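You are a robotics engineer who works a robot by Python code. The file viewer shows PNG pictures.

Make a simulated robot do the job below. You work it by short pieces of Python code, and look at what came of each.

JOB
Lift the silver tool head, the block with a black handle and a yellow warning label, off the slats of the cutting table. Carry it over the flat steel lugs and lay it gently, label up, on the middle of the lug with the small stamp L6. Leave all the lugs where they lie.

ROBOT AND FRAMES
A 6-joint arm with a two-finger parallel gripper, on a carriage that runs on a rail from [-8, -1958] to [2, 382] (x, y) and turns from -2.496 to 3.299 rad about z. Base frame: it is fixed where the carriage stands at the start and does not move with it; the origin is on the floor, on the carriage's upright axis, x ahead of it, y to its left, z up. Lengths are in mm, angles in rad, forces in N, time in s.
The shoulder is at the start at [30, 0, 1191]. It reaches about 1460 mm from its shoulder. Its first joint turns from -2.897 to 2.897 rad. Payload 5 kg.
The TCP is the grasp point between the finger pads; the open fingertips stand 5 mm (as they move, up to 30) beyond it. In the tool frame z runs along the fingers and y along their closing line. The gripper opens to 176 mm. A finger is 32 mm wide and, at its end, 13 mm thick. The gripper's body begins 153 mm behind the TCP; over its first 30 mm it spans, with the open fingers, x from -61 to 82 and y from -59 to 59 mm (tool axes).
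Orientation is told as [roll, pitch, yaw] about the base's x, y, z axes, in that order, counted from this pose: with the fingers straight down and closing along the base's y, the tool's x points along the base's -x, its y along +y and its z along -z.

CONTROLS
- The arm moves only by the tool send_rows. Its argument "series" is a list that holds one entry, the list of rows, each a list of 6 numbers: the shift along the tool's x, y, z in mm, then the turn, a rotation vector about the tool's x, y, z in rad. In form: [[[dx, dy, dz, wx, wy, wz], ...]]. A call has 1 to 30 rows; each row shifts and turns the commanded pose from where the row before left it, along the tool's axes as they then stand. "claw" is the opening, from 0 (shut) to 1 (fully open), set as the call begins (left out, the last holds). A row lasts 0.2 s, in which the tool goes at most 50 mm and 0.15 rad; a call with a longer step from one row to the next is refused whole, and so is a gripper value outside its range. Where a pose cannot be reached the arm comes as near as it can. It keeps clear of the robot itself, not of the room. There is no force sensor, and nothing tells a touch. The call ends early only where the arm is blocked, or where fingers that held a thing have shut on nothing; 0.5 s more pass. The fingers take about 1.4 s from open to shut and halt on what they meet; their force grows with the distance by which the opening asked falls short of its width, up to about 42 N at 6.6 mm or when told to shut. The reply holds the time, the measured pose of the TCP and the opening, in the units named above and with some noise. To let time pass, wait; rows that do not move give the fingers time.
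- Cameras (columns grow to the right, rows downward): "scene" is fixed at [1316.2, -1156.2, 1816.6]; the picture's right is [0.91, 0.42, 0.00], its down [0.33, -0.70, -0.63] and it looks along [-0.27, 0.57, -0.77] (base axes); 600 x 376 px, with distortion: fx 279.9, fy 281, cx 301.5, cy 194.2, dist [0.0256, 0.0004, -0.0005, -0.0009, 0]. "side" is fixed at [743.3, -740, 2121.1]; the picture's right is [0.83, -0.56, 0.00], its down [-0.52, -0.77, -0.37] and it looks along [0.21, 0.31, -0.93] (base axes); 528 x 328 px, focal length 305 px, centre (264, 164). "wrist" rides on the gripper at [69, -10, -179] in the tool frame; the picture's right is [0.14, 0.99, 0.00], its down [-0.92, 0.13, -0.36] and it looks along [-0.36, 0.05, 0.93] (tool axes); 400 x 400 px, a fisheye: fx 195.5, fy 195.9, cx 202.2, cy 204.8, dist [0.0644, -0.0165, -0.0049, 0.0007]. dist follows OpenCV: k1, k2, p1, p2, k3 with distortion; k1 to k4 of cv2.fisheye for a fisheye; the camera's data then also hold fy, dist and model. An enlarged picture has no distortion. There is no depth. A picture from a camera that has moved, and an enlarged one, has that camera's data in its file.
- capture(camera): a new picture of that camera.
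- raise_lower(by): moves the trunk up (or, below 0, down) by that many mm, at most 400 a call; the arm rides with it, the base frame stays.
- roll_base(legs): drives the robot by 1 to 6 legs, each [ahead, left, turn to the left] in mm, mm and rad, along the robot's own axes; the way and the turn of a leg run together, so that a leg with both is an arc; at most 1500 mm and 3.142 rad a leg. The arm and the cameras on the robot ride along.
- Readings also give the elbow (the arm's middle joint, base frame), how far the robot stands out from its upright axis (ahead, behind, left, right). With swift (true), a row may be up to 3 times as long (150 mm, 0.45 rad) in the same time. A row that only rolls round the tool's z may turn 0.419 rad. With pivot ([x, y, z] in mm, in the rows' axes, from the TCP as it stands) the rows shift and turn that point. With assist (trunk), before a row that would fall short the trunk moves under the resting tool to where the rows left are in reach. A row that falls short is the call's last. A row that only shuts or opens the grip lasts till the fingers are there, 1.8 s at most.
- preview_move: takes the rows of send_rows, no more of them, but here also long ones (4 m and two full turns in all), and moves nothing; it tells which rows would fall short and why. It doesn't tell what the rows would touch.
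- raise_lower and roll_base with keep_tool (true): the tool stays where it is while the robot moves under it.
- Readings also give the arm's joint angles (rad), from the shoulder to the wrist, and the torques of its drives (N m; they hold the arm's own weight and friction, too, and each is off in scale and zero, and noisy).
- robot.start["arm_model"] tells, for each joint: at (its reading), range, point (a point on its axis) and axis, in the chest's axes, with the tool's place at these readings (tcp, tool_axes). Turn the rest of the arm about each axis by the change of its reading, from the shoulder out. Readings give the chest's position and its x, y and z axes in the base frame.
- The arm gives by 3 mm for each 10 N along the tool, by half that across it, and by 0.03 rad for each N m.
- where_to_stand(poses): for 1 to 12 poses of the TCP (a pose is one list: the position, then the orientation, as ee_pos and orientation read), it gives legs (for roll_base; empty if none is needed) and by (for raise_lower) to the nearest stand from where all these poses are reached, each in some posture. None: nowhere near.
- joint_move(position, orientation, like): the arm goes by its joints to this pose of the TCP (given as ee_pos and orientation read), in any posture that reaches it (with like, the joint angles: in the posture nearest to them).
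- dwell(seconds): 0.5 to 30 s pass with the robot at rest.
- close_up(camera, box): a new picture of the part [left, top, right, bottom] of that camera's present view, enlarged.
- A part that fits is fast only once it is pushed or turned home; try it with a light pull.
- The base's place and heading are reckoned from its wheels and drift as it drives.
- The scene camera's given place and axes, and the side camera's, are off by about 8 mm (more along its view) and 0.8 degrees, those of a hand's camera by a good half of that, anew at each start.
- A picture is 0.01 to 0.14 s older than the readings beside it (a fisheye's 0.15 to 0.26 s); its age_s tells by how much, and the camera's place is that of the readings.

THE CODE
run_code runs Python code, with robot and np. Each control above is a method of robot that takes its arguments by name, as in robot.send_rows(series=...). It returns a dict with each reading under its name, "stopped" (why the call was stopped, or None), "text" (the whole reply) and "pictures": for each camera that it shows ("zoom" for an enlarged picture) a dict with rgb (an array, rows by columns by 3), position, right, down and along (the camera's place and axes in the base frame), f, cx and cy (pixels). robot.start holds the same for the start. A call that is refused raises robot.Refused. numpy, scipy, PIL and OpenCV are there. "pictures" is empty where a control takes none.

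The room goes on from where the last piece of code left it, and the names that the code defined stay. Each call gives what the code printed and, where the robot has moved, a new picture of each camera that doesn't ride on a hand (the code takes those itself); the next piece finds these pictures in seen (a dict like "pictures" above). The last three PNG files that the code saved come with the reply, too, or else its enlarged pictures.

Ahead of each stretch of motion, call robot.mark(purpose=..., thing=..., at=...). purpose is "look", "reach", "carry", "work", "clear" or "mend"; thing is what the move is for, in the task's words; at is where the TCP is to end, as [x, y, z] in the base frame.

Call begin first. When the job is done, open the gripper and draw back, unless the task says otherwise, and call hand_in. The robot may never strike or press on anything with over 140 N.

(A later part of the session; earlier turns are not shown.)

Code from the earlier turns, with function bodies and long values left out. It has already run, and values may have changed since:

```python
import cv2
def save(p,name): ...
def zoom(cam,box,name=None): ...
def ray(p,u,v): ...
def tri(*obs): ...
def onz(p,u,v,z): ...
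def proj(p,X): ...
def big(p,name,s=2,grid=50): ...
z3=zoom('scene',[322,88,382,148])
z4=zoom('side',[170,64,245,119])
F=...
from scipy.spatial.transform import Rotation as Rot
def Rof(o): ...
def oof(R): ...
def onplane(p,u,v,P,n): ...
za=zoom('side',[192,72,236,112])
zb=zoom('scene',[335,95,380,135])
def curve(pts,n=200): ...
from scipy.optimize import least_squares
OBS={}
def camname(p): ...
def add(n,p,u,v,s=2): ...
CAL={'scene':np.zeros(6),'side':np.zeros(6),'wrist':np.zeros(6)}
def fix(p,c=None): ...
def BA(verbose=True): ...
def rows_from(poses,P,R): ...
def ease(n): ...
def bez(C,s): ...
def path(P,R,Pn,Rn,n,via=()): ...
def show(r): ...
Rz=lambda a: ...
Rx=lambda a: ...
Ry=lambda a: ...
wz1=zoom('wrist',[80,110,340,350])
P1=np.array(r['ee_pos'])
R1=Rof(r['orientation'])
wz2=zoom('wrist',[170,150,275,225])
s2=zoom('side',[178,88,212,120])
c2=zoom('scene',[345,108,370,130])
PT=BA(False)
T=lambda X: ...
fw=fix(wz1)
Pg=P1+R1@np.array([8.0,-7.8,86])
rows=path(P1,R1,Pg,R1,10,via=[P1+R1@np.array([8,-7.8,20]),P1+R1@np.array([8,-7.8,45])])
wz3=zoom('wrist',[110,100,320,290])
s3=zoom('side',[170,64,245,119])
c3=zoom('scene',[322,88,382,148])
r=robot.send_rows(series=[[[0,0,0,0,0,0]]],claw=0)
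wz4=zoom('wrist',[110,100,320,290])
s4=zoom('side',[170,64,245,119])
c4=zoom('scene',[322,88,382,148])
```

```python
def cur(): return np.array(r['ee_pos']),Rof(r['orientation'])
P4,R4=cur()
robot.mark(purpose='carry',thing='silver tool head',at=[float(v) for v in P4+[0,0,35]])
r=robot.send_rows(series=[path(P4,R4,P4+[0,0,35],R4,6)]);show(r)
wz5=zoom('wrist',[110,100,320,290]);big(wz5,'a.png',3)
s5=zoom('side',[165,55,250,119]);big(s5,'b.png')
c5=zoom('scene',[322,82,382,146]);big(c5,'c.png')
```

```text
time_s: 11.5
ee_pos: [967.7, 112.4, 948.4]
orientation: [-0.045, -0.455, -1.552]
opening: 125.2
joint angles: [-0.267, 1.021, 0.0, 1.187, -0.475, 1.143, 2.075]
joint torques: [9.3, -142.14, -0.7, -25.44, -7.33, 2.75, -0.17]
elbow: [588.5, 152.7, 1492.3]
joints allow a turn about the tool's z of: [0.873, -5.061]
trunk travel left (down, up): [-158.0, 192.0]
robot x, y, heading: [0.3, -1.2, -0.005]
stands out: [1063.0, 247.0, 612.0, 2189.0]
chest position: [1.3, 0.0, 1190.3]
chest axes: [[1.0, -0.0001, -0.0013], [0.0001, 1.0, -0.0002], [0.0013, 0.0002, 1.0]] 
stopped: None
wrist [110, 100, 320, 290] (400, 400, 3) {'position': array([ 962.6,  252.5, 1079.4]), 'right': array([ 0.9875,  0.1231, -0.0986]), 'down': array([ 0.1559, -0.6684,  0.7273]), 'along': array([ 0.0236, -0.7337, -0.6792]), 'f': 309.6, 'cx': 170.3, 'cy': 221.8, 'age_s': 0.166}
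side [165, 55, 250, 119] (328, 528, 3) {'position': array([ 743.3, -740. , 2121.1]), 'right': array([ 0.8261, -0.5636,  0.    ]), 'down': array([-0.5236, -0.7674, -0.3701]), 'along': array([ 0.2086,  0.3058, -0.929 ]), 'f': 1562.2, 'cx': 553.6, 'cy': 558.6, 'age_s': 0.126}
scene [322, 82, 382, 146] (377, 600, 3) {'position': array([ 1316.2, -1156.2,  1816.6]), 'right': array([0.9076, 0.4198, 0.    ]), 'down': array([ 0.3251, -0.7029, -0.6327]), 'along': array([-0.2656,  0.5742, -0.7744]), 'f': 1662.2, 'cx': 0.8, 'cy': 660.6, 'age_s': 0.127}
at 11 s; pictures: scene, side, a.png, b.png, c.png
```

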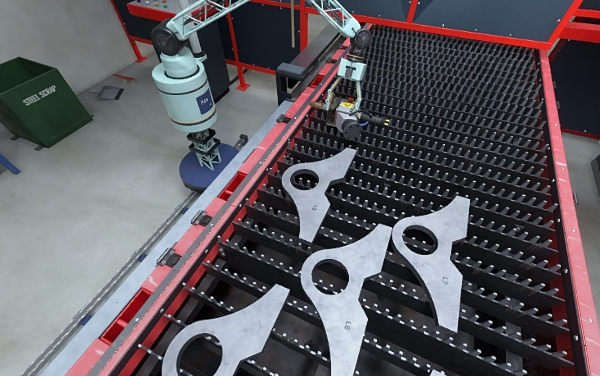

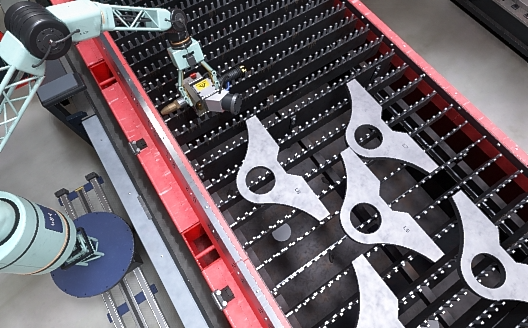

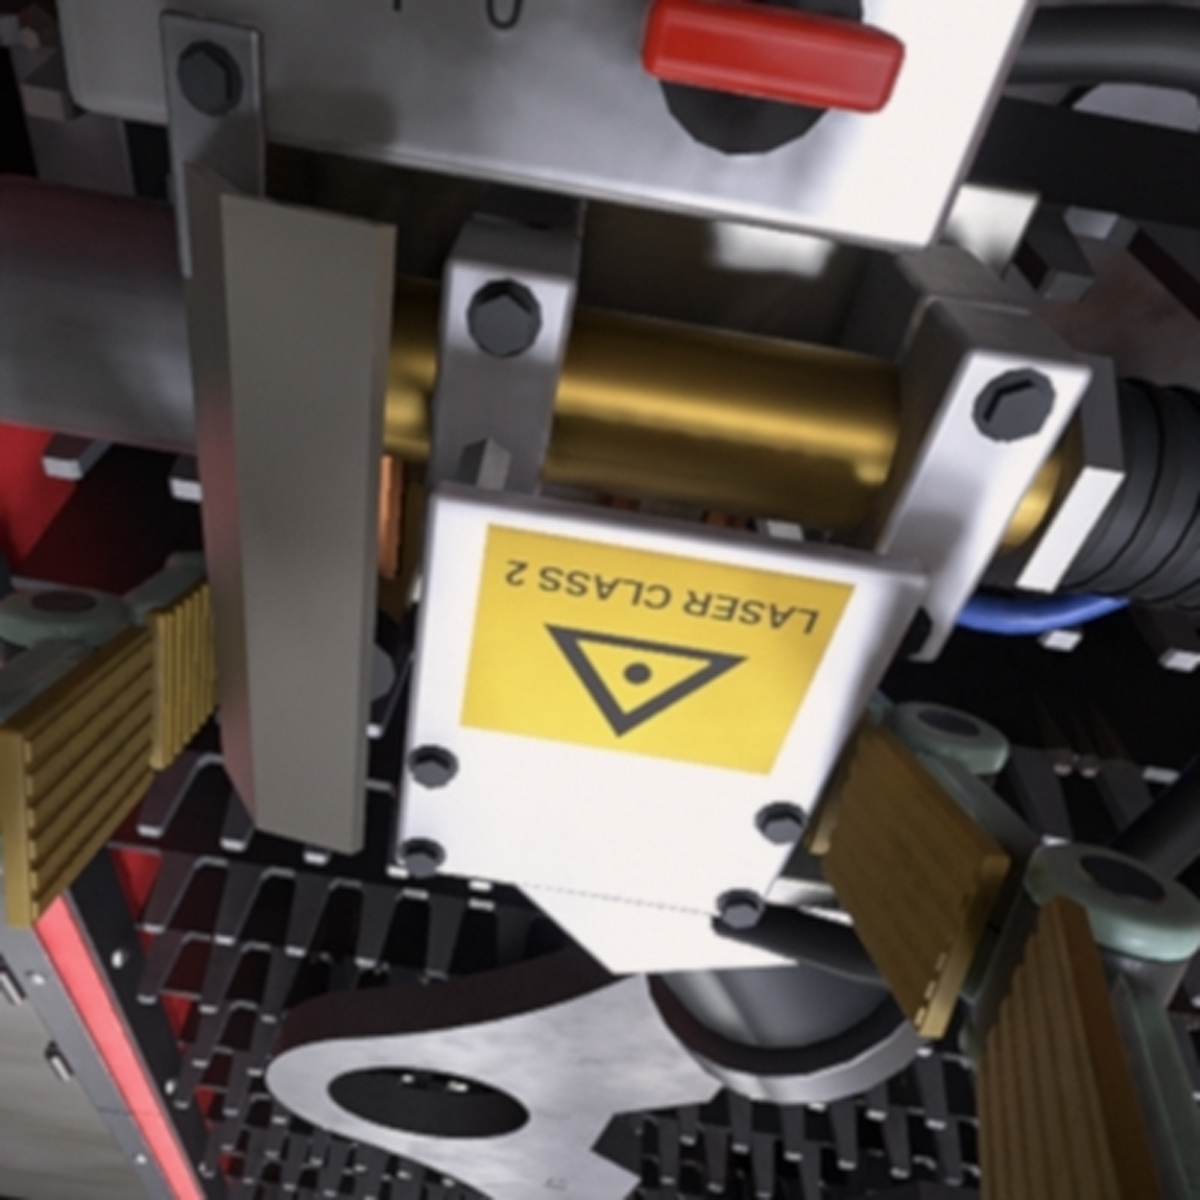

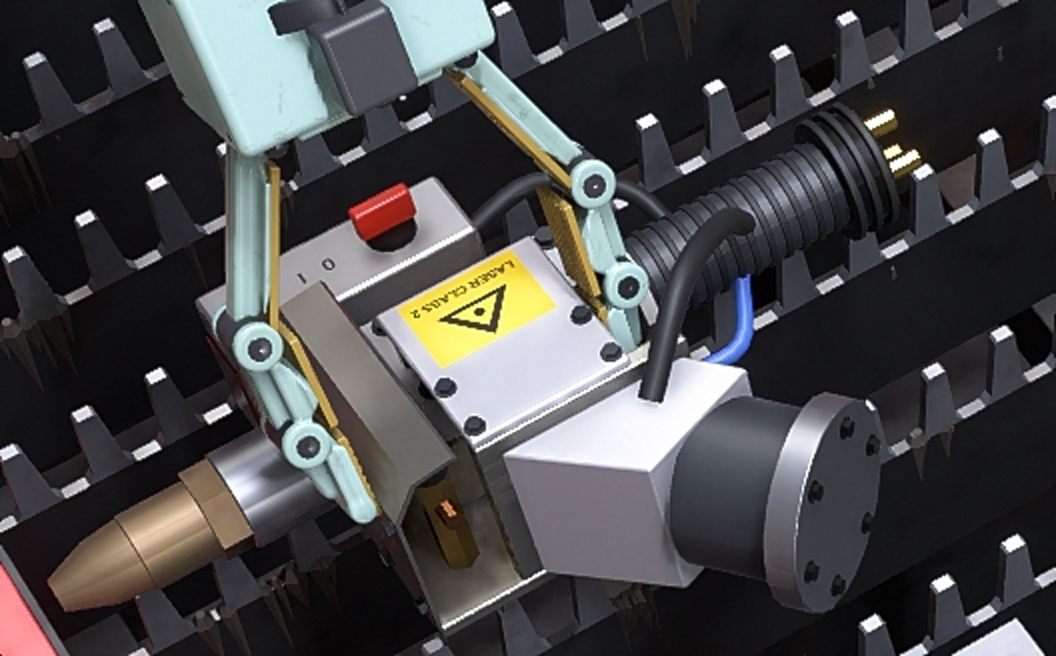

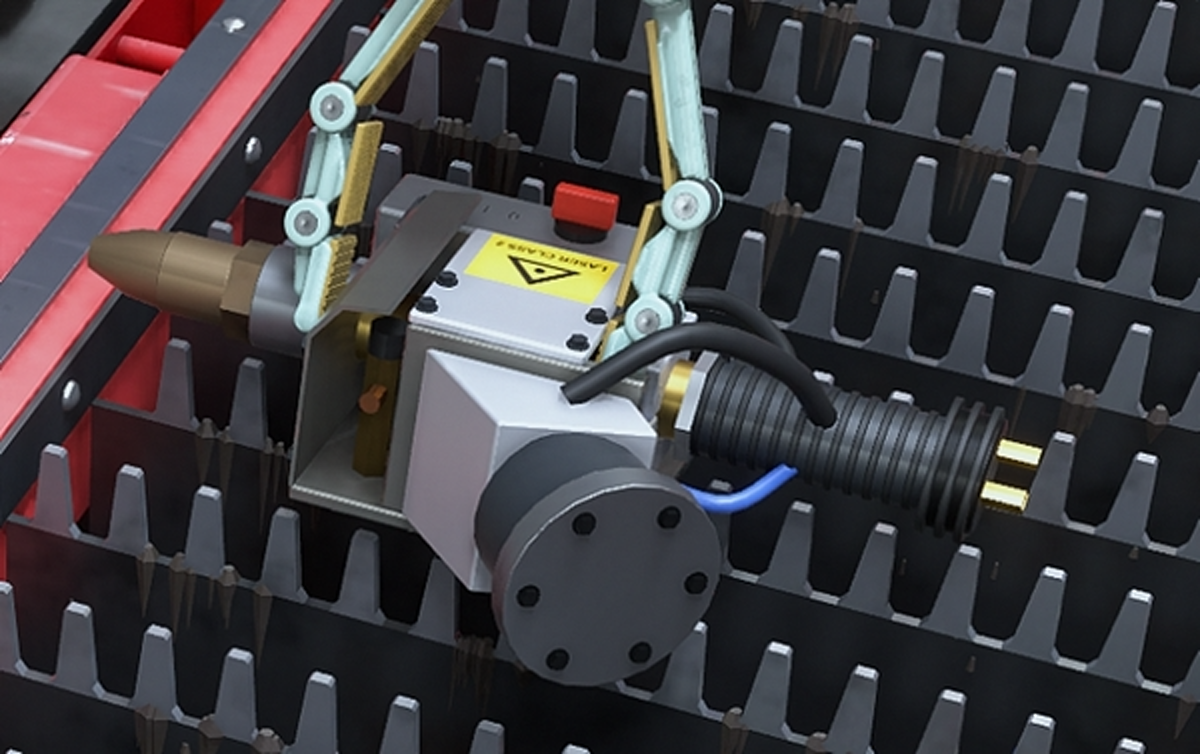

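```python
H=Rz(-.007)@Rx(.078);HO=PT['base_corner'].copy()
LOC={n:H.T@(PT[n]-HO) for n in PT if n[0] not in '86rjt' and n!='bolt'}
for n in ['w2b','sh1','sw_far_left','sw_near_right','pin']:
    LOC[n]=H.T@(tri((fix(z4),F[n][0][0]/2,F[n][0][1]/2),(fix(z3),F[n][1][0]/2,F[n][1][1]/2))[0]-HO)
for i,(a,b) in enumerate([((872,521),(573,570)),((908,441),(664,552)),((925,447),(697,607)),((913,524),(644,674)),((878,604),(556,690)),((859,601),(519,639))]):
    LOC['d%d'%i]=H.T@(tri((fix(z4),a[0]/2,a[1]/2),(fix(z3),b[0]/2,b[1]/2))[0]-HO)
for n in LOC: print(n,LOC[n].round(1))
def headpose(obs,R_=H,O_=HO):
    fx={id(p):fix(p) for p,_,_ in obs}
    def res(x):
        R=Rot.from_rotvec(x[3:]).as_matrix()@R_
        return np.concatenate([proj(fx[id(p)],O_+x[:3]+R@LOC[n])-(np.array(uv)+.5)/s for p,s,d in obs for n,uv in d.items()])
    s=least_squares(res,np.zeros(6),loss='soft_l1');R=Rot.from_rotvec(s.x[3:]).as_matrix()@R_
    print('rms',np.sqrt(np.mean(s.fun**2)).round(2),'O',(O_+s.x[:3]).round(1),'rpy',Rot.from_matrix(R).as_euler('xyz').round(3))
    return O_+s.x[:3],R
O5,H5=headpose([(s5,2,dict(label=(480,312),b1=(445,386),b2=(474,424),b3=(580,313),b4=(611,351),w1=(507,456),w2=(649,472),w3=(745,372),base_corner=(444,626),sh1=(454,460),sh2=(323,282),d0=(816,490),d1=(847,427),d5=(812,572))),
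(c5,2,dict(label=(540,269),b1=(446,278),b2=(427,303),b3=(596,315),b4=(577,341),w1=(428,350),w2=(498,427),w3=(656,436),base_corner=(292,488),d0=(584,523),d1=(669,516),d2=(695,582),d3=(640,652),d4=(557,659),d5=(528,595)))])
P5,R5=cur()
print('TCP local before',H.T@(P4-HO),'now',H5.T@(P5-O5))
for L in [(0,0,-4),(150,0,-4),(0,130,-4),(150,130,-4),(0,170,-4),(150,170,-4)]: print(L,(HO+H@L).round(1),(O5+H5@L).round(1))
for a,b in [((505,595),(348,493)),((168,530),(148,290)),((262,22),(562,7))]:
    print('tooth',tri((fix(z4),a[0]/2,a[1]/2),(fix(z3),b[0]/2,b[1]/2)))
for b in [(348,493),(148,290),(300,62),(562,7),(41,572),(884,638),(903,487),(1093,392),(1008,232)]:
    print(b,onz(fix(z3),b[0]/2,b[1]/2,850).round(1))
```

```text
label [ 82.3  62.6 102. ]
b1 [ 48.9  30.9 104. ]
b2 [ 49.    3.2 104.1]
b3 [118.2  31.  104.1]
b4 [118.3   3.  104.2]
cb1 [135.3 109.2  77.5]
cb2 [136.2  61.6  77.7]
w1 [55.3 -4.7 87. ]
w2 [103.2 -51.5  86.5]
w3 [166.  -26.3  85.4]
base_corner [0. 0. 0.]
sh2 [ 33.9 127.8  98.4]
sh3 [12.  -2.3 96.7]
sw_far_right [110.8 172.7  80.6]
sw_near_left [-15.8 131.4  79.9]
cv1 [ 44.2  91.2 100.5]
cv2 [123.5  90.2  99.7]
cv3 [123.7  -2.2  99.5]
cv4 [ 44.1  -3.4 100.6]
col1 [145.9 116.9  73.6]
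col2 [146.1  55.6  73.2]
pl_in [151.    6.4  94.8]
pl_out [151.4  -1.   95.6]
w2b [102.3 -50.1   3.5]
sh1 [33.8 -0.6 96.7]
sw_far_left [-16.  175.1  78.3]
sw_near_right [110.9 133.   80.2]
pin [314.8  74.   47.5]
d0 [ 157.8 -100.    79.7]
d1 [188.  -78.2  81.1]
d2 [202.2 -65.7  45.6]
d3 [187.8 -77.1  13.3]
d4 [157.1 -99.8  12.9]
d5 [ 142.7 -111.6   47.4]
rms 0.54 O [906.   62.8 870.3] rpy [-0.128 -0.002 -0.005]
TCP local before [60.93952224 37.1575053  74.91018424] now [61.53990728 39.5380007  83.7424922 ]
(0, 0, -4) [907.4  82.9 843.4] [906.   62.3 866.3]
(150, 0, -4) [1057.4   81.9  843.4] [1056.    61.6  866.5]
(0, 130, -4) [908.4 212.5 853.6] [906.7 191.3 849.8]
(150, 130, -4) [1058.3  211.5  853.6] [1056.7  190.5  850. ]
(0, 170, -4) [908.6 252.4 856.7] [906.9 230.9 844.7]
(150, 170, -4) [1058.6  251.4  856.7] [1056.9  230.2  844.9]
tooth (array([940.3,  69. , 852.7]), [0.4, 0.4])
tooth (array([829.8, 131.7, 894.4]), [12.8, 12.8])
tooth (array([964.5, 248.8, 996. ]), [5.4, 5.4])
(348, 493) [939.  72. 850.]
(148, 290) [801.4 176.3 850. ]
(300, 62) [797.1 385.7 850. ]
(562, 7) [900.6 487.  850. ]
(41, 572) [837.8 -32.1 850. ]
(884, 638) [1178.6   71.6  850. ]
(903, 487) [1159.6  174.3  850. ]
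(1093, 392) [1219.9  276.   850. ]
(1008, 232) [1154.9  383.4  850. ]
at 11 s; pictures: none, as the robot has not moved
```

```python
W3=dict(label=(632,739),b1=(424,814),b2=(418,879),b3=(777,861),b4=(733,918),cb1=(1058,480),sh2=(351,343),col1=(1146,428))
W4=dict(label=(635,745),b1=(427,818),b2=(423,884),b3=(783,868),b4=(739,926),cb1=(1068,485),sh2=(349,346),col1=(1158,433))
W5=dict(label=(636,673),b1=(431,769),b2=(420,862),b3=(783,826),b4=(741,913),cb1=(1018,411),sh2=(396,226),col1=(1090,371))
for p,W,(Pp,Rp_) in [(wz3,W3,(np.array([970.4,113.1,925.4]),Rof([-.006,-.458,-1.57]))),(wz4,W4,(P4,R4)),(wz5,W5,(P5,R5))]:
    O,Hh=headpose([(p,3,W)])
    B=np.array([p['right'],p['down'],p['along']]).T
    print('cam local',(Hh.T@(fix(p)['position']-O)).round(1),'tcp local',(Hh.T@(p['position']-Rp_@np.array([69,-10,-179])-O)).round(1))
q=robot.capture(camera='wrist');print(q.keys());print(q['text'])
a=zoom('wrist',[125,170,170,245]);big(a,'a.png',2)
b=zoom('wrist',[235,190,290,255]);big(b,'b.png',2)
c=zoom('scene',[328,98,346,116]);big(c,'c.png')
```

```text
rms 0.52 O [906.3  82.6 848.8] rpy [ 0.077  0.008 -0.012]
cam local [ 50.4 190.  190.6] tcp local [62.4 38.1 75.2]
rms 0.54 O [906.4  83.2 848.8] rpy [ 0.078  0.011 -0.012]
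cam local [ 52.6 189.8 190. ] tcp local [62.  37.9 74.3]
rms 0.83 O [905.   62.7 871.1] rpy [-0.128  0.009 -0.007]
cam local [ 54.  164.1 228.4] tcp local [61.1 39.2 83.8]
dict_keys(['stopped', 'text', 'taken', 'pictures'])
taken
wrist [125, 170, 170, 245] (400, 400, 3) {'position': array([ 962.6,  252.5, 1079.4]), 'right': array([ 0.9875,  0.1231, -0.0986]), 'down': array([ 0.1559, -0.6684,  0.7273]), 'along': array([ 0.0236, -0.7337, -0.6792]), 'f': 990.1, 'cx': 488.6, 'cy': 185.0, 'age_s': 0.166}
wrist [235, 190, 290, 255] (400, 400, 3) {'position': array([ 962.6,  252.5, 1079.4]), 'right': array([ 0.9875,  0.1231, -0.0986]), 'down': array([ 0.1559, -0.6684,  0.7273]), 'along': array([ 0.0236, -0.7337, -0.6792]), 'f': 1119.2, 'cx': -166.3, 'cy': 89.8, 'age_s': 0.166}
scene [328, 98, 346, 116] (377, 600, 3) {'position': array([ 1316.2, -1156.2,  1816.6]), 'right': array([0.9076, 0.4198, 0.    ]), 'down': array([ 0.3251, -0.7029, -0.6327]), 'along': array([-0.2656,  0.5742, -0.7744]), 'f': 4383.7, 'cx': -254.8, 'cy': 1543.9, 'age_s': 0.127}
at 11 s; pictures: a.png, b.png, c.png
```

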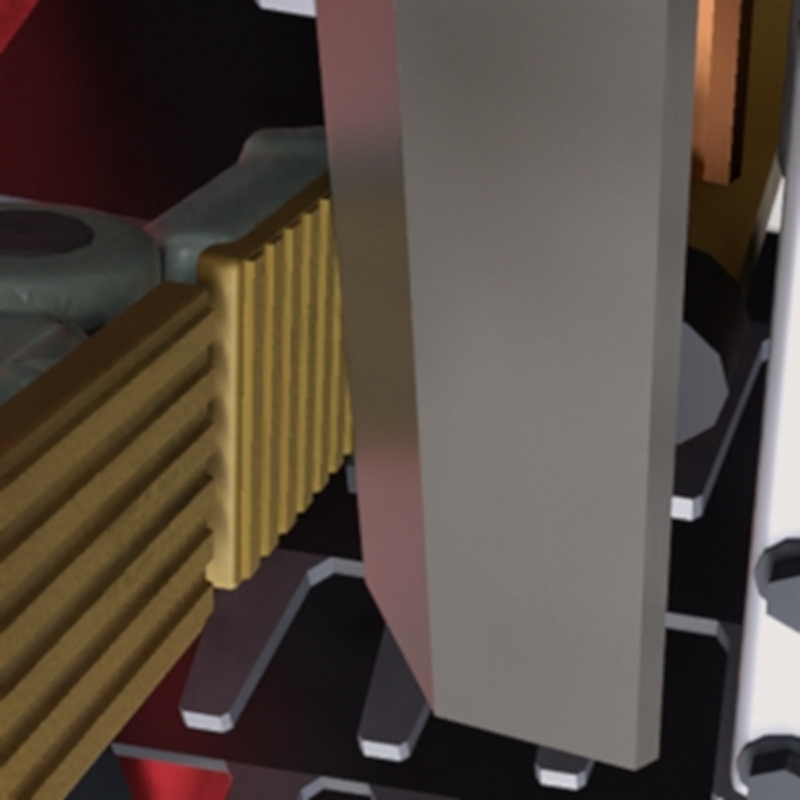

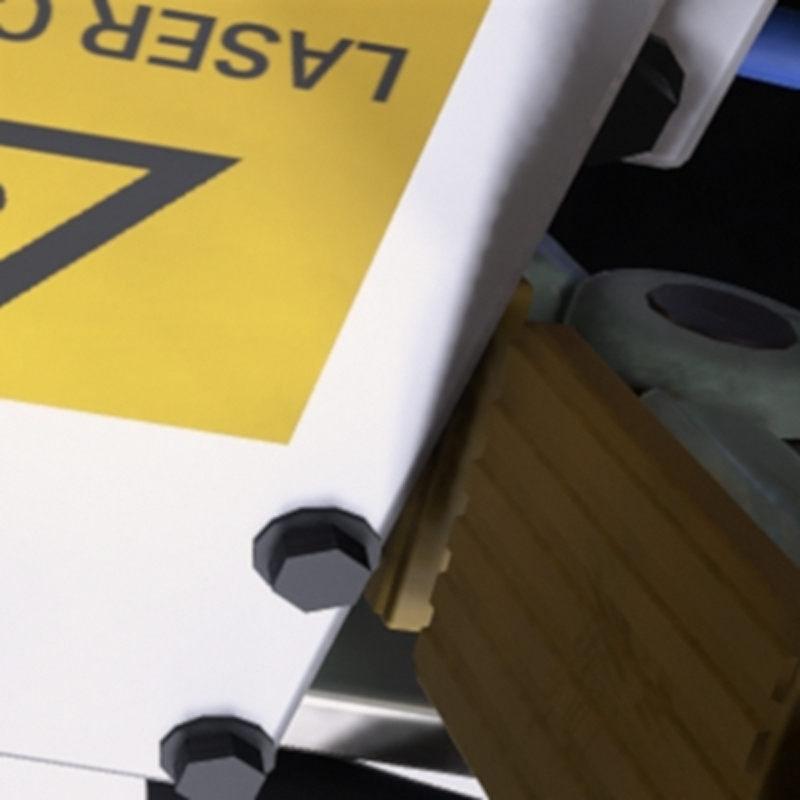

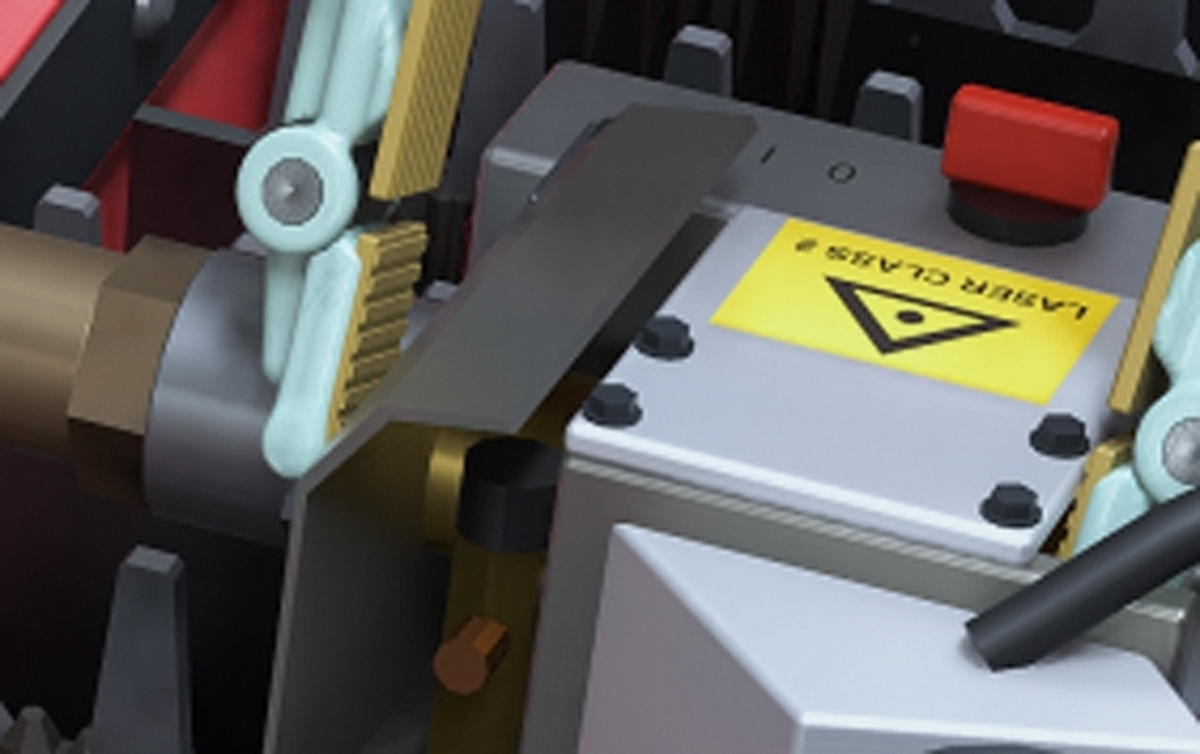

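```python
r=robot.dwell(seconds=1.0);show(r)
wz6=zoom('wrist',[110,100,320,290])
g=lambda p:cv2.cvtColor(np.asarray(p['rgb']).astype(np.uint8),cv2.COLOR_RGB2GRAY)
def track(pa,pb,W,s=3):
    pts=np.array(list(W.values()),np.float32)/s
    q,st,_=cv2.calcOpticalFlowPyrLK(g(pa),g(pb),pts.reshape(-1,1,2),None,winSize=(21,21),maxLevel=3)
    return dict(zip(W,(q.reshape(-1,2)*s)))
W6=track(wz5,wz6,W5);print({n:(W6[n]-W5[n]).round(1) for n in W5})
def locX(p,u,v,s,X,O=HO,Hh=H):
    return (Hh.T@(onplane(fix(p),(u+.5)/s,(v+.5)/s,O+Hh[:,0]*X,Hh[:,0])-O)).round(1)
def loctri(*obs):
    A=np.zeros((3,3));b=np.zeros(3);L=[]
    for p,u,v,s,O,Hh in obs:
        o,d=ray(fix(p),(u+.5)/s,(v+.5)/s);o=Hh.T@(o-O);d=Hh.T@d;M=np.eye(3)-np.outer(d,d);A+=M;b+=M@o;L.append((o,M))
    x=np.linalg.solve(A,b);return x.round(1),[round(float(np.linalg.norm(M@(x-o))),1) for o,M in L]
for n,a,b,c,d in [('nut far-in',(533,95),(730,132),(1128,510),(1089,468)),('nut far-out',(553,86),(768,139),(1166,514),(1123,473)),('nut near-in',(579,160),(641,375),(1040,613),(1017,586)),('nut near-out',(598,151),(682,383),(1076,619),(1051,591))]:
    print(n,loctri((za,*a,2,HO,H),(c2,*b,2,HO,H),(wz3,*c,3,HO,H),(wz5,*d,3,O5,H5)))
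print('col far-in',loctri((za,408,92,2,HO,H),(c2,590,5,2,HO,H),(wz3,1014,404,3,HO,H),(wz5,974,349,3,O5,H5)))
print('col near-out',loctri((za,577,212,2,HO,H),(wz2,1014,502,3,HO,H),(wz5,934,660,3,O5,H5)))
print('nozzle rim',[locX(s2,u,v,2,-2) for u,v in [(328,112),(365,170),(400,235),(418,290)]])
print('bend',loctri((s2,541,415,2,HO,H),(zb,27,358,2,HO,H),(wz5,222,762,3,O5,H5)))
print('blue',loctri((za,752,265,2,HO,H),(zb,720,575,2,HO,H)),loctri((za,752,152,2,HO,H),(zb,810,508,2,HO,H)),locX(zb,596,545,2,151),loctri((za,690,300,2,HO,H),(zb,620,553,2,HO,H)))
w6=zoom('wrist',[225,130,335,240]);big(w6,'a.png',3)
w7=zoom('wrist',[60,110,170,220]);big(w7,'b.png',2)
```

```text
time_s: 12.5
ee_pos: [967.5, 111.4, 949.4]
orientation: [-0.037, -0.455, -1.548]
opening: 125.2
joint angles: [-0.267, 1.019, 0.0, 1.189, -0.476, 1.14, 2.073]
joint torques: [8.24, -141.37, -2.0, -21.85, -7.36, 2.17, -0.3]
elbow: [584.1, 153.3, 1492.7]
trunk travel left (down, up): [-158.0, 192.0]
robot x, y, heading: [0.3, -1.2, -0.005]
stands out: [1064.0, 247.0, 612.0, 2189.0]
chest position: [1.2, 0.0, 1190.3]
chest axes: [[1.0, 0.0, -0.0012], [0.0, 1.0, -0.0002], [0.0012, 0.0002, 1.0]] 
stopped: None
wrist [110, 100, 320, 290] (400, 400, 3) {'position': array([ 962.7,  252.4, 1080.4]), 'right': array([ 0.9873,  0.1264, -0.0965]), 'down': array([ 0.1566, -0.6685,  0.7271]), 'along': array([ 0.0274, -0.7329, -0.6798]), 'f': 309.6, 'cx': 170.3, 'cy': 221.8, 'age_s': 0.165}
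{'label': array([ 0.2, -8.1]), 'b1': array([ 1.9, -4.6]), 'b2': array([ 1. , -3.7]), 'b3': array([-0. , -7.7]), 'b4': array([ 0.3, -5.2]), 'cb1': array([-6.4, -8.8]), 'sh2': array([-0.7, -6.1]), 'col1': array([-9.3, -8. ])}
nut far-in (array([156.7,  98.9,  69.3]), [0.2, 0.4, 0.4, 0.1])
nut far-out (array([163.2,  99. ,  69.1]), [0.2, 0.7, 0.3, 0.3])
nut near-in (array([160.3,  66.7,  58.4]), [11.3, 14.0, 4.7, 2.6])
nut near-out (array([167.2,  66.9,  58.7]), [10.9, 13.8, 5.0, 2.8])
col far-in (array([125.4, 116.9,  73.5]), [0.3, 0.3, 0.0, 0.1])
col near-out (array([146.2,  55.5,  73.6]), [0.0, 0.4, 0.4])
nozzle rim [array([-2. , 98.9, 67. ]), array([-2. , 82.3, 65. ]), array([-2. , 71. , 52.5]), array([-2. , 74.4, 22.5])]
bend (array([-1.9, -3.6, 79.7]), [1.2, 1.1, 0.3])
blue (array([193. ,  41.7,  26.3]), [0.8, 0.8]) (array([210.4,  69.4,  35. ]), [0.0, 0.0]) [151.   69.2   2.1] (array([167.1,  34.7,  33.6]), [2.0, 2.0])
wrist [225, 130, 335, 240] (400, 400, 3) {'position': array([ 962.7,  252.4, 1080.4]), 'right': array([ 0.9873,  0.1264, -0.0965]), 'down': array([ 0.1566, -0.6685,  0.7271]), 'along': array([ 0.0274, -0.7329, -0.6798]), 'f': 567.7, 'cx': -66.9, 'cy': 271.7, 'age_s': 0.165}
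wrist [60, 110, 170, 220] (400, 400, 3) {'position': array([ 962.7,  252.4, 1080.4]), 'right': array([ 0.9873,  0.1264, -0.0965]), 'down': array([ 0.1566, -0.6685,  0.7271]), 'along': array([ 0.0274, -0.7329, -0.6798]), 'f': 520.1, 'cx': 486.1, 'cy': 337.9, 'age_s': 0.165}
at 12 s; pictures: scene, side, a.png, b.png
```

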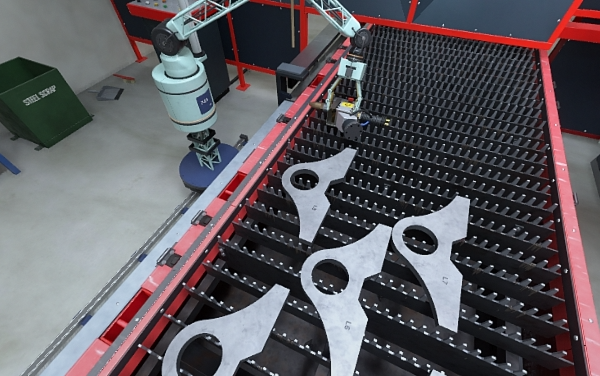

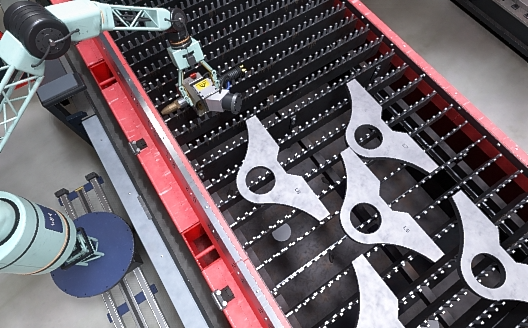

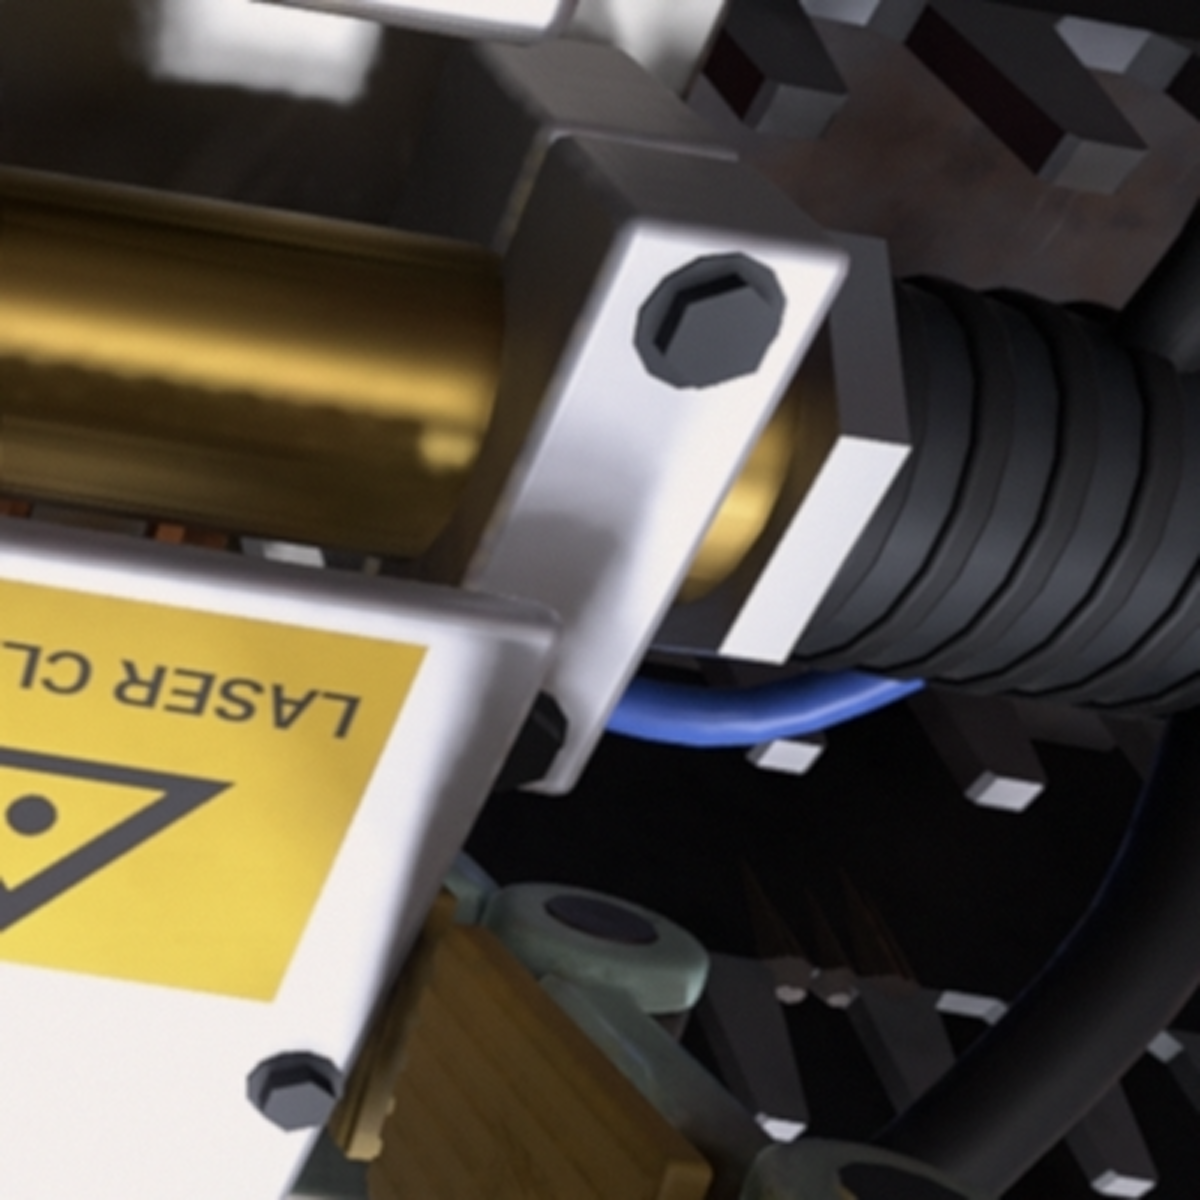

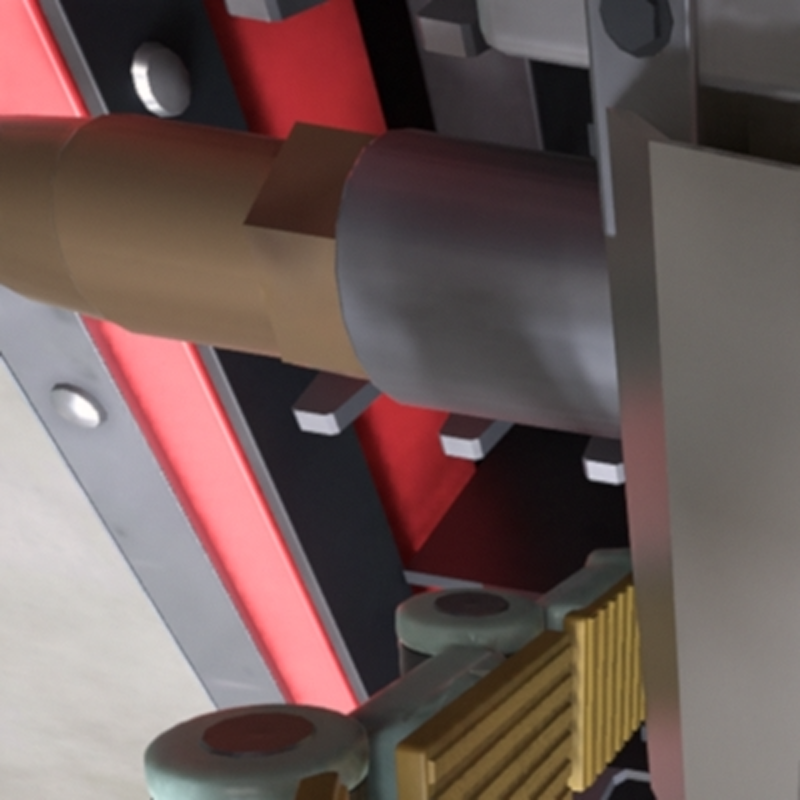

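```python
for p,W in [(wz5,W5),(wz6,W6)]:
    q=dict(wz5);q['rgb']=p['rgb']
    O,Hh=headpose([(q,3,W)])
    print('tcp local',(Hh.T@(q['position']-R5@np.array([69,-10,-179])-O)).round(2))
S5=dict(label=(480,312),b1=(445,386),b2=(474,424),b3=(580,313),b4=(611,351),w1=(507,456),w2=(649,472),w3=(745,372),base_corner=(444,626),sh1=(454,460),sh2=(323,282),d0=(816,490),d1=(847,427),d5=(812,572))
C5=dict(label=(540,269),b1=(446,278),b2=(427,303),b3=(596,315),b4=(577,341),w1=(428,350),w2=(498,427),w3=(656,436),base_corner=(292,488),d0=(584,523),d1=(669,516),d2=(695,582),d3=(640,652),d4=(557,659),d5=(528,595))
s6=zoom('side',[165,55,250,119]);c6=zoom('scene',[322,82,382,146])
S6=track(s5,s6,S5,2);C6=track(c5,c6,C5,2)
O6,H6=headpose([(s6,2,S6),(c6,2,C6)])
for L in [(0,0,-4),(150,0,-4),(0,112,-4),(150,112,-4)]: print(L,(O5+H5@L).round(2),(O6+H6@L).round(2))
print(loctri((za,579,160,2,HO,H),(wz3,1040,613,3,HO,H),(wz5,1017,586,3,O5,H5)),loctri((za,598,151,2,HO,H),(wz3,1076,619,3,HO,H),(wz5,1051,591,3,O5,H5)),locX(c2,641,375,2,156.7),locX(c2,682,383,2,163.2))
a=zoom('side',[168,72,200,104]);a['rgb']=(255*(a['rgb']/255.)**.55).astype(np.uint8);big(a,'a.png')
b=zoom('wrist',[90,20,340,200]);big(b,'b.png',3)
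big(c6,'c.png')
```

```text
rms 0.83 O [905.   62.7 871.1] rpy [-0.128  0.009 -0.007]
tcp local [61.15 39.18 83.8 ]
rms 0.82 O [904.8  61.1 870.7] rpy [-0.142  0.013 -0.003]
tcp local [61.23 39.21 85.2 ]
side [165, 55, 250, 119] (328, 528, 3) {'position': array([ 743.3, -740. , 2121.1]), 'right': array([ 0.8261, -0.5636,  0.    ]), 'down': array([-0.5236, -0.7674, -0.3701]), 'along': array([ 0.2086,  0.3058, -0.929 ]), 'f': 1562.2, 'cx': 553.6, 'cy': 558.6, 'age_s': 0.125}
scene [322, 82, 382, 146] (377, 600, 3) {'position': array([ 1316.2, -1156.2,  1816.6]), 'right': array([0.9076, 0.4198, 0.    ]), 'down': array([ 0.3251, -0.7029, -0.6327]), 'along': array([-0.2656,  0.5742, -0.7744]), 'f': 1662.2, 'cx': 0.8, 'cy': 660.6, 'age_s': 0.126}
rms 0.57 O [907.7  61.3 872. ] rpy [-0.14   0.001  0.004]
(0, 0, -4) [906.05  62.32 866.3 ] [907.69  60.72 868.02]
(150, 0, -4) [1056.05   61.6   866.54] [1057.69   61.32  867.93]
(0, 112, -4) [906.6  173.4  852.06] [907.24 171.64 852.44]
(150, 112, -4) [1056.6   172.69  852.29] [1057.24  172.23  852.36]
(array([156.6,  72.9,  69.4]), [0.1, 0.1, 0.2]) (array([163.2,  72.9,  69.4]), [0.4, 0.4, 0.2]) [156.7  60.4  45.9] [163.2  64.3  43.2]
side [168, 72, 200, 104] (328, 528, 3) {'position': array([ 743.3, -740. , 2121.1]), 'right': array([ 0.8261, -0.5636,  0.    ]), 'down': array([-0.5236, -0.7674, -0.3701]), 'along': array([ 0.2086,  0.3058, -0.929 ]), 'f': 3124.4, 'cx': 1084.0, 'cy': 943.0, 'age_s': 0.125}
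wrist [90, 20, 340, 200] (400, 400, 3) {'position': array([ 962.7,  252.4, 1080.4]), 'right': array([ 0.9873,  0.1264, -0.0965]), 'down': array([ 0.1566, -0.6685,  0.7271]), 'along': array([ 0.0274, -0.7329, -0.6798]), 'f': 130.6, 'cx': 119.8, 'cy': 279.8, 'age_s': 0.165}
at 12 s; pictures: a.png, b.png, c.png
```

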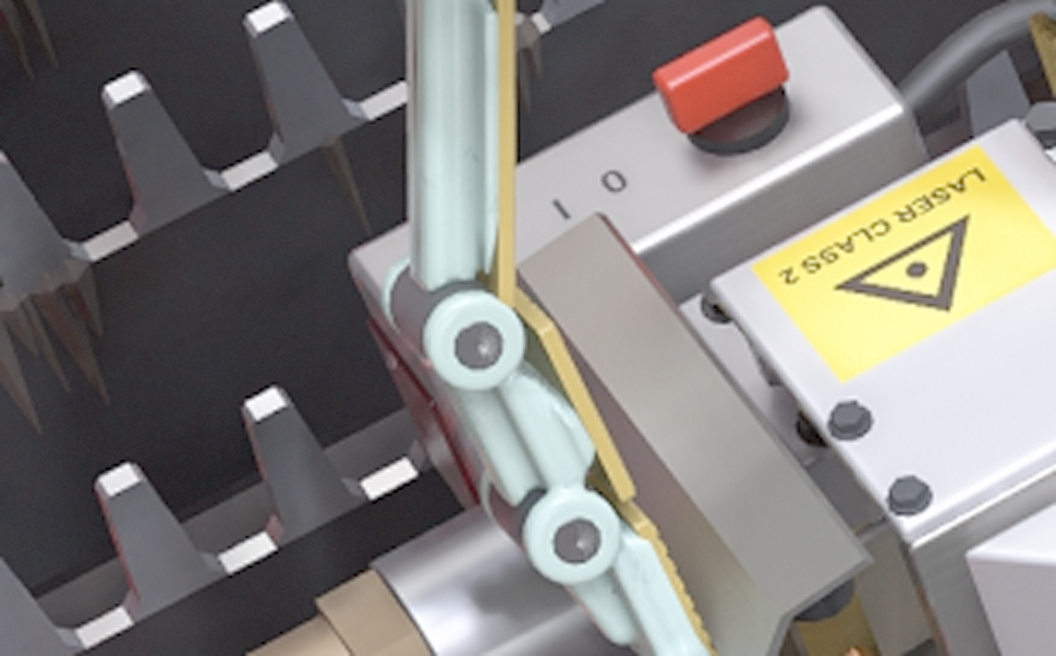

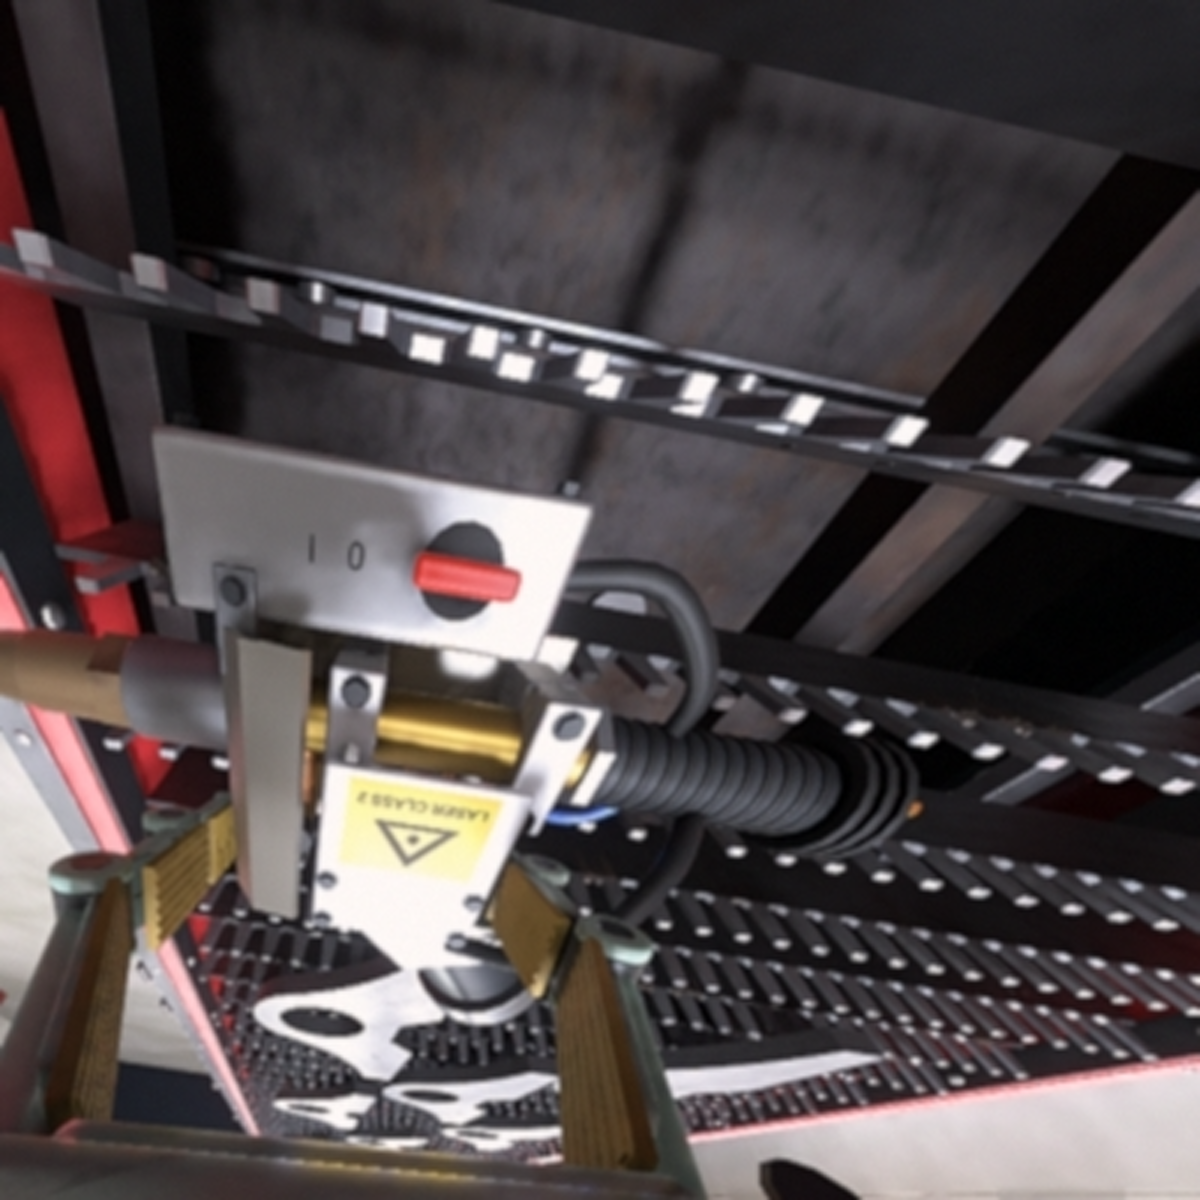

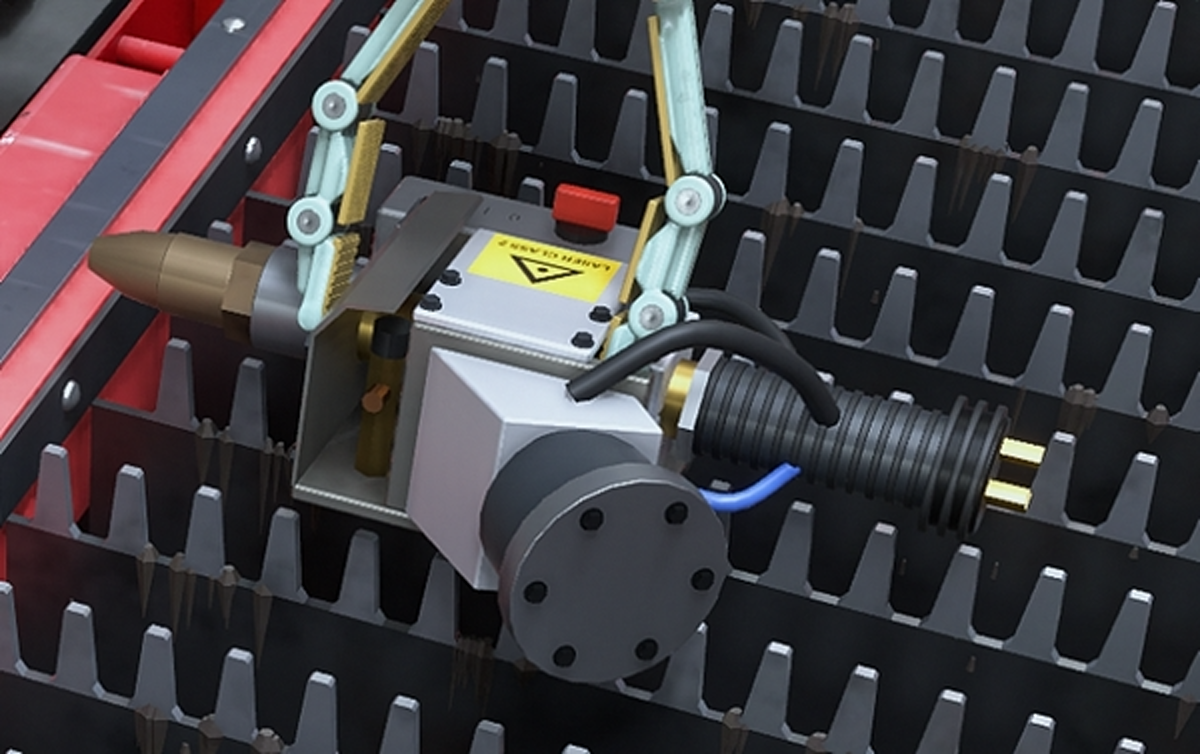

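```python
Pc=np.array([968.3,113,960.4]);Rc=Rof([-.004,-.457,-1.572])
Pn=np.array([968.3,103,939.]);Rn=Rx(.138)@Rc
robot.mark(purpose='mend',thing='silver tool head',at=[float(v) for v in Pn])
r=robot.send_rows(series=[path(Pc,Rc,Pn,Rn,6)]);show(r);Pc,Rc=Pn,Rn
if r['joint torques'][1]>-118:
    r=robot.send_rows(series=[[[0]*6]],claw=137/176);show(r)
wz7=zoom('wrist',[110,100,320,290]);big(wz7,'a.png',3)
s7=zoom('side',[170,64,245,119]);big(s7,'b.png')
c7=zoom('scene',[322,88,382,148]);big(c7,'c.png')
```

```text
time_s: 13.9
ee_pos: [967.9, 103.5, 939.4]
orientation: [-0.031, -0.323, -1.568]
opening: 125.2
joint angles: [-0.215, 0.998, 0.0, 1.227, -0.358, 1.047, 1.99]
joint torques: [6.04, -109.42, -0.02, -16.42, -2.01, 0.91, -0.72]
elbow: [586.2, 120.7, 1503.2]
joints allow a turn about the tool's z of: [0.873, -4.887]
trunk travel left (down, up): [-158.0, 192.0]
robot x, y, heading: [0.3, -1.1, -0.005]
stands out: [1064.0, 247.0, 612.0, 2189.0]
chest position: [0.1, -0.7, 1191.0]
chest axes: [[1.0, 0.0004, -0.0002], [-0.0004, 1.0, 0.0], [0.0002, 0.0, 1.0]] 
stopped: None
time_s: 14.8
ee_pos: [969.1, 103.0, 937.9]
orientation: [0.0, -0.318, -1.576]
opening: 137.1
joint angles: [-0.216, 0.984, 0.0, 1.26, -0.368, 1.002, 2.009]
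joint torques: [5.79, -98.42, -1.02, -10.81, -0.76, 1.19, -0.52]
elbow: [583.6, 121.2, 1512.6]
joints allow a turn about the tool's z of: [0.873, -4.887]
trunk travel left (down, up): [-158.0, 192.0]
robot x, y, heading: [0.3, -1.2, -0.005]
stands out: [1068.0, 247.0, 612.0, 2189.0]
chest position: [-0.1, -0.8, 1191.0]
chest axes: [[1.0, 0.0, 0.0], [0.0, 1.0, 0.0], [0.0, 0.0, 1.0]] 
stopped: None
wrist [110, 100, 320, 290] (400, 400, 3) {'position': array([ 957.5,  224.8, 1087.1]), 'right': array([ 0.9911,  0.1256, -0.0442]), 'down': array([ 0.125 , -0.7643,  0.6325]), 'along': array([ 0.0457, -0.6325, -0.7732]), 'f': 309.6, 'cx': 170.3, 'cy': 221.8, 'age_s': 0.179}
side [170, 64, 245, 119] (328, 528, 3) {'position': array([ 743.3, -740. , 2121.1]), 'right': array([ 0.8261, -0.5636,  0.    ]), 'down': array([-0.5236, -0.7674, -0.3701]), 'along': array([ 0.2086,  0.3058, -0.929 ]), 'f': 1817.8, 'cx': 600.9, 'cy': 596.4, 'age_s': 0.106}
scene [322, 88, 382, 148] (377, 600, 3) {'position': array([ 1316.2, -1156.2,  1816.6]), 'right': array([0.9076, 0.4198, 0.    ]), 'down': array([ 0.3251, -0.7029, -0.6327]), 'along': array([-0.2656,  0.5742, -0.7744]), 'f': 1773.9, 'cx': -19.6, 'cy': 667.3, 'age_s': 0.107}
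at 15 s; pictures: scene, side, a.png, b.png, c.png
```

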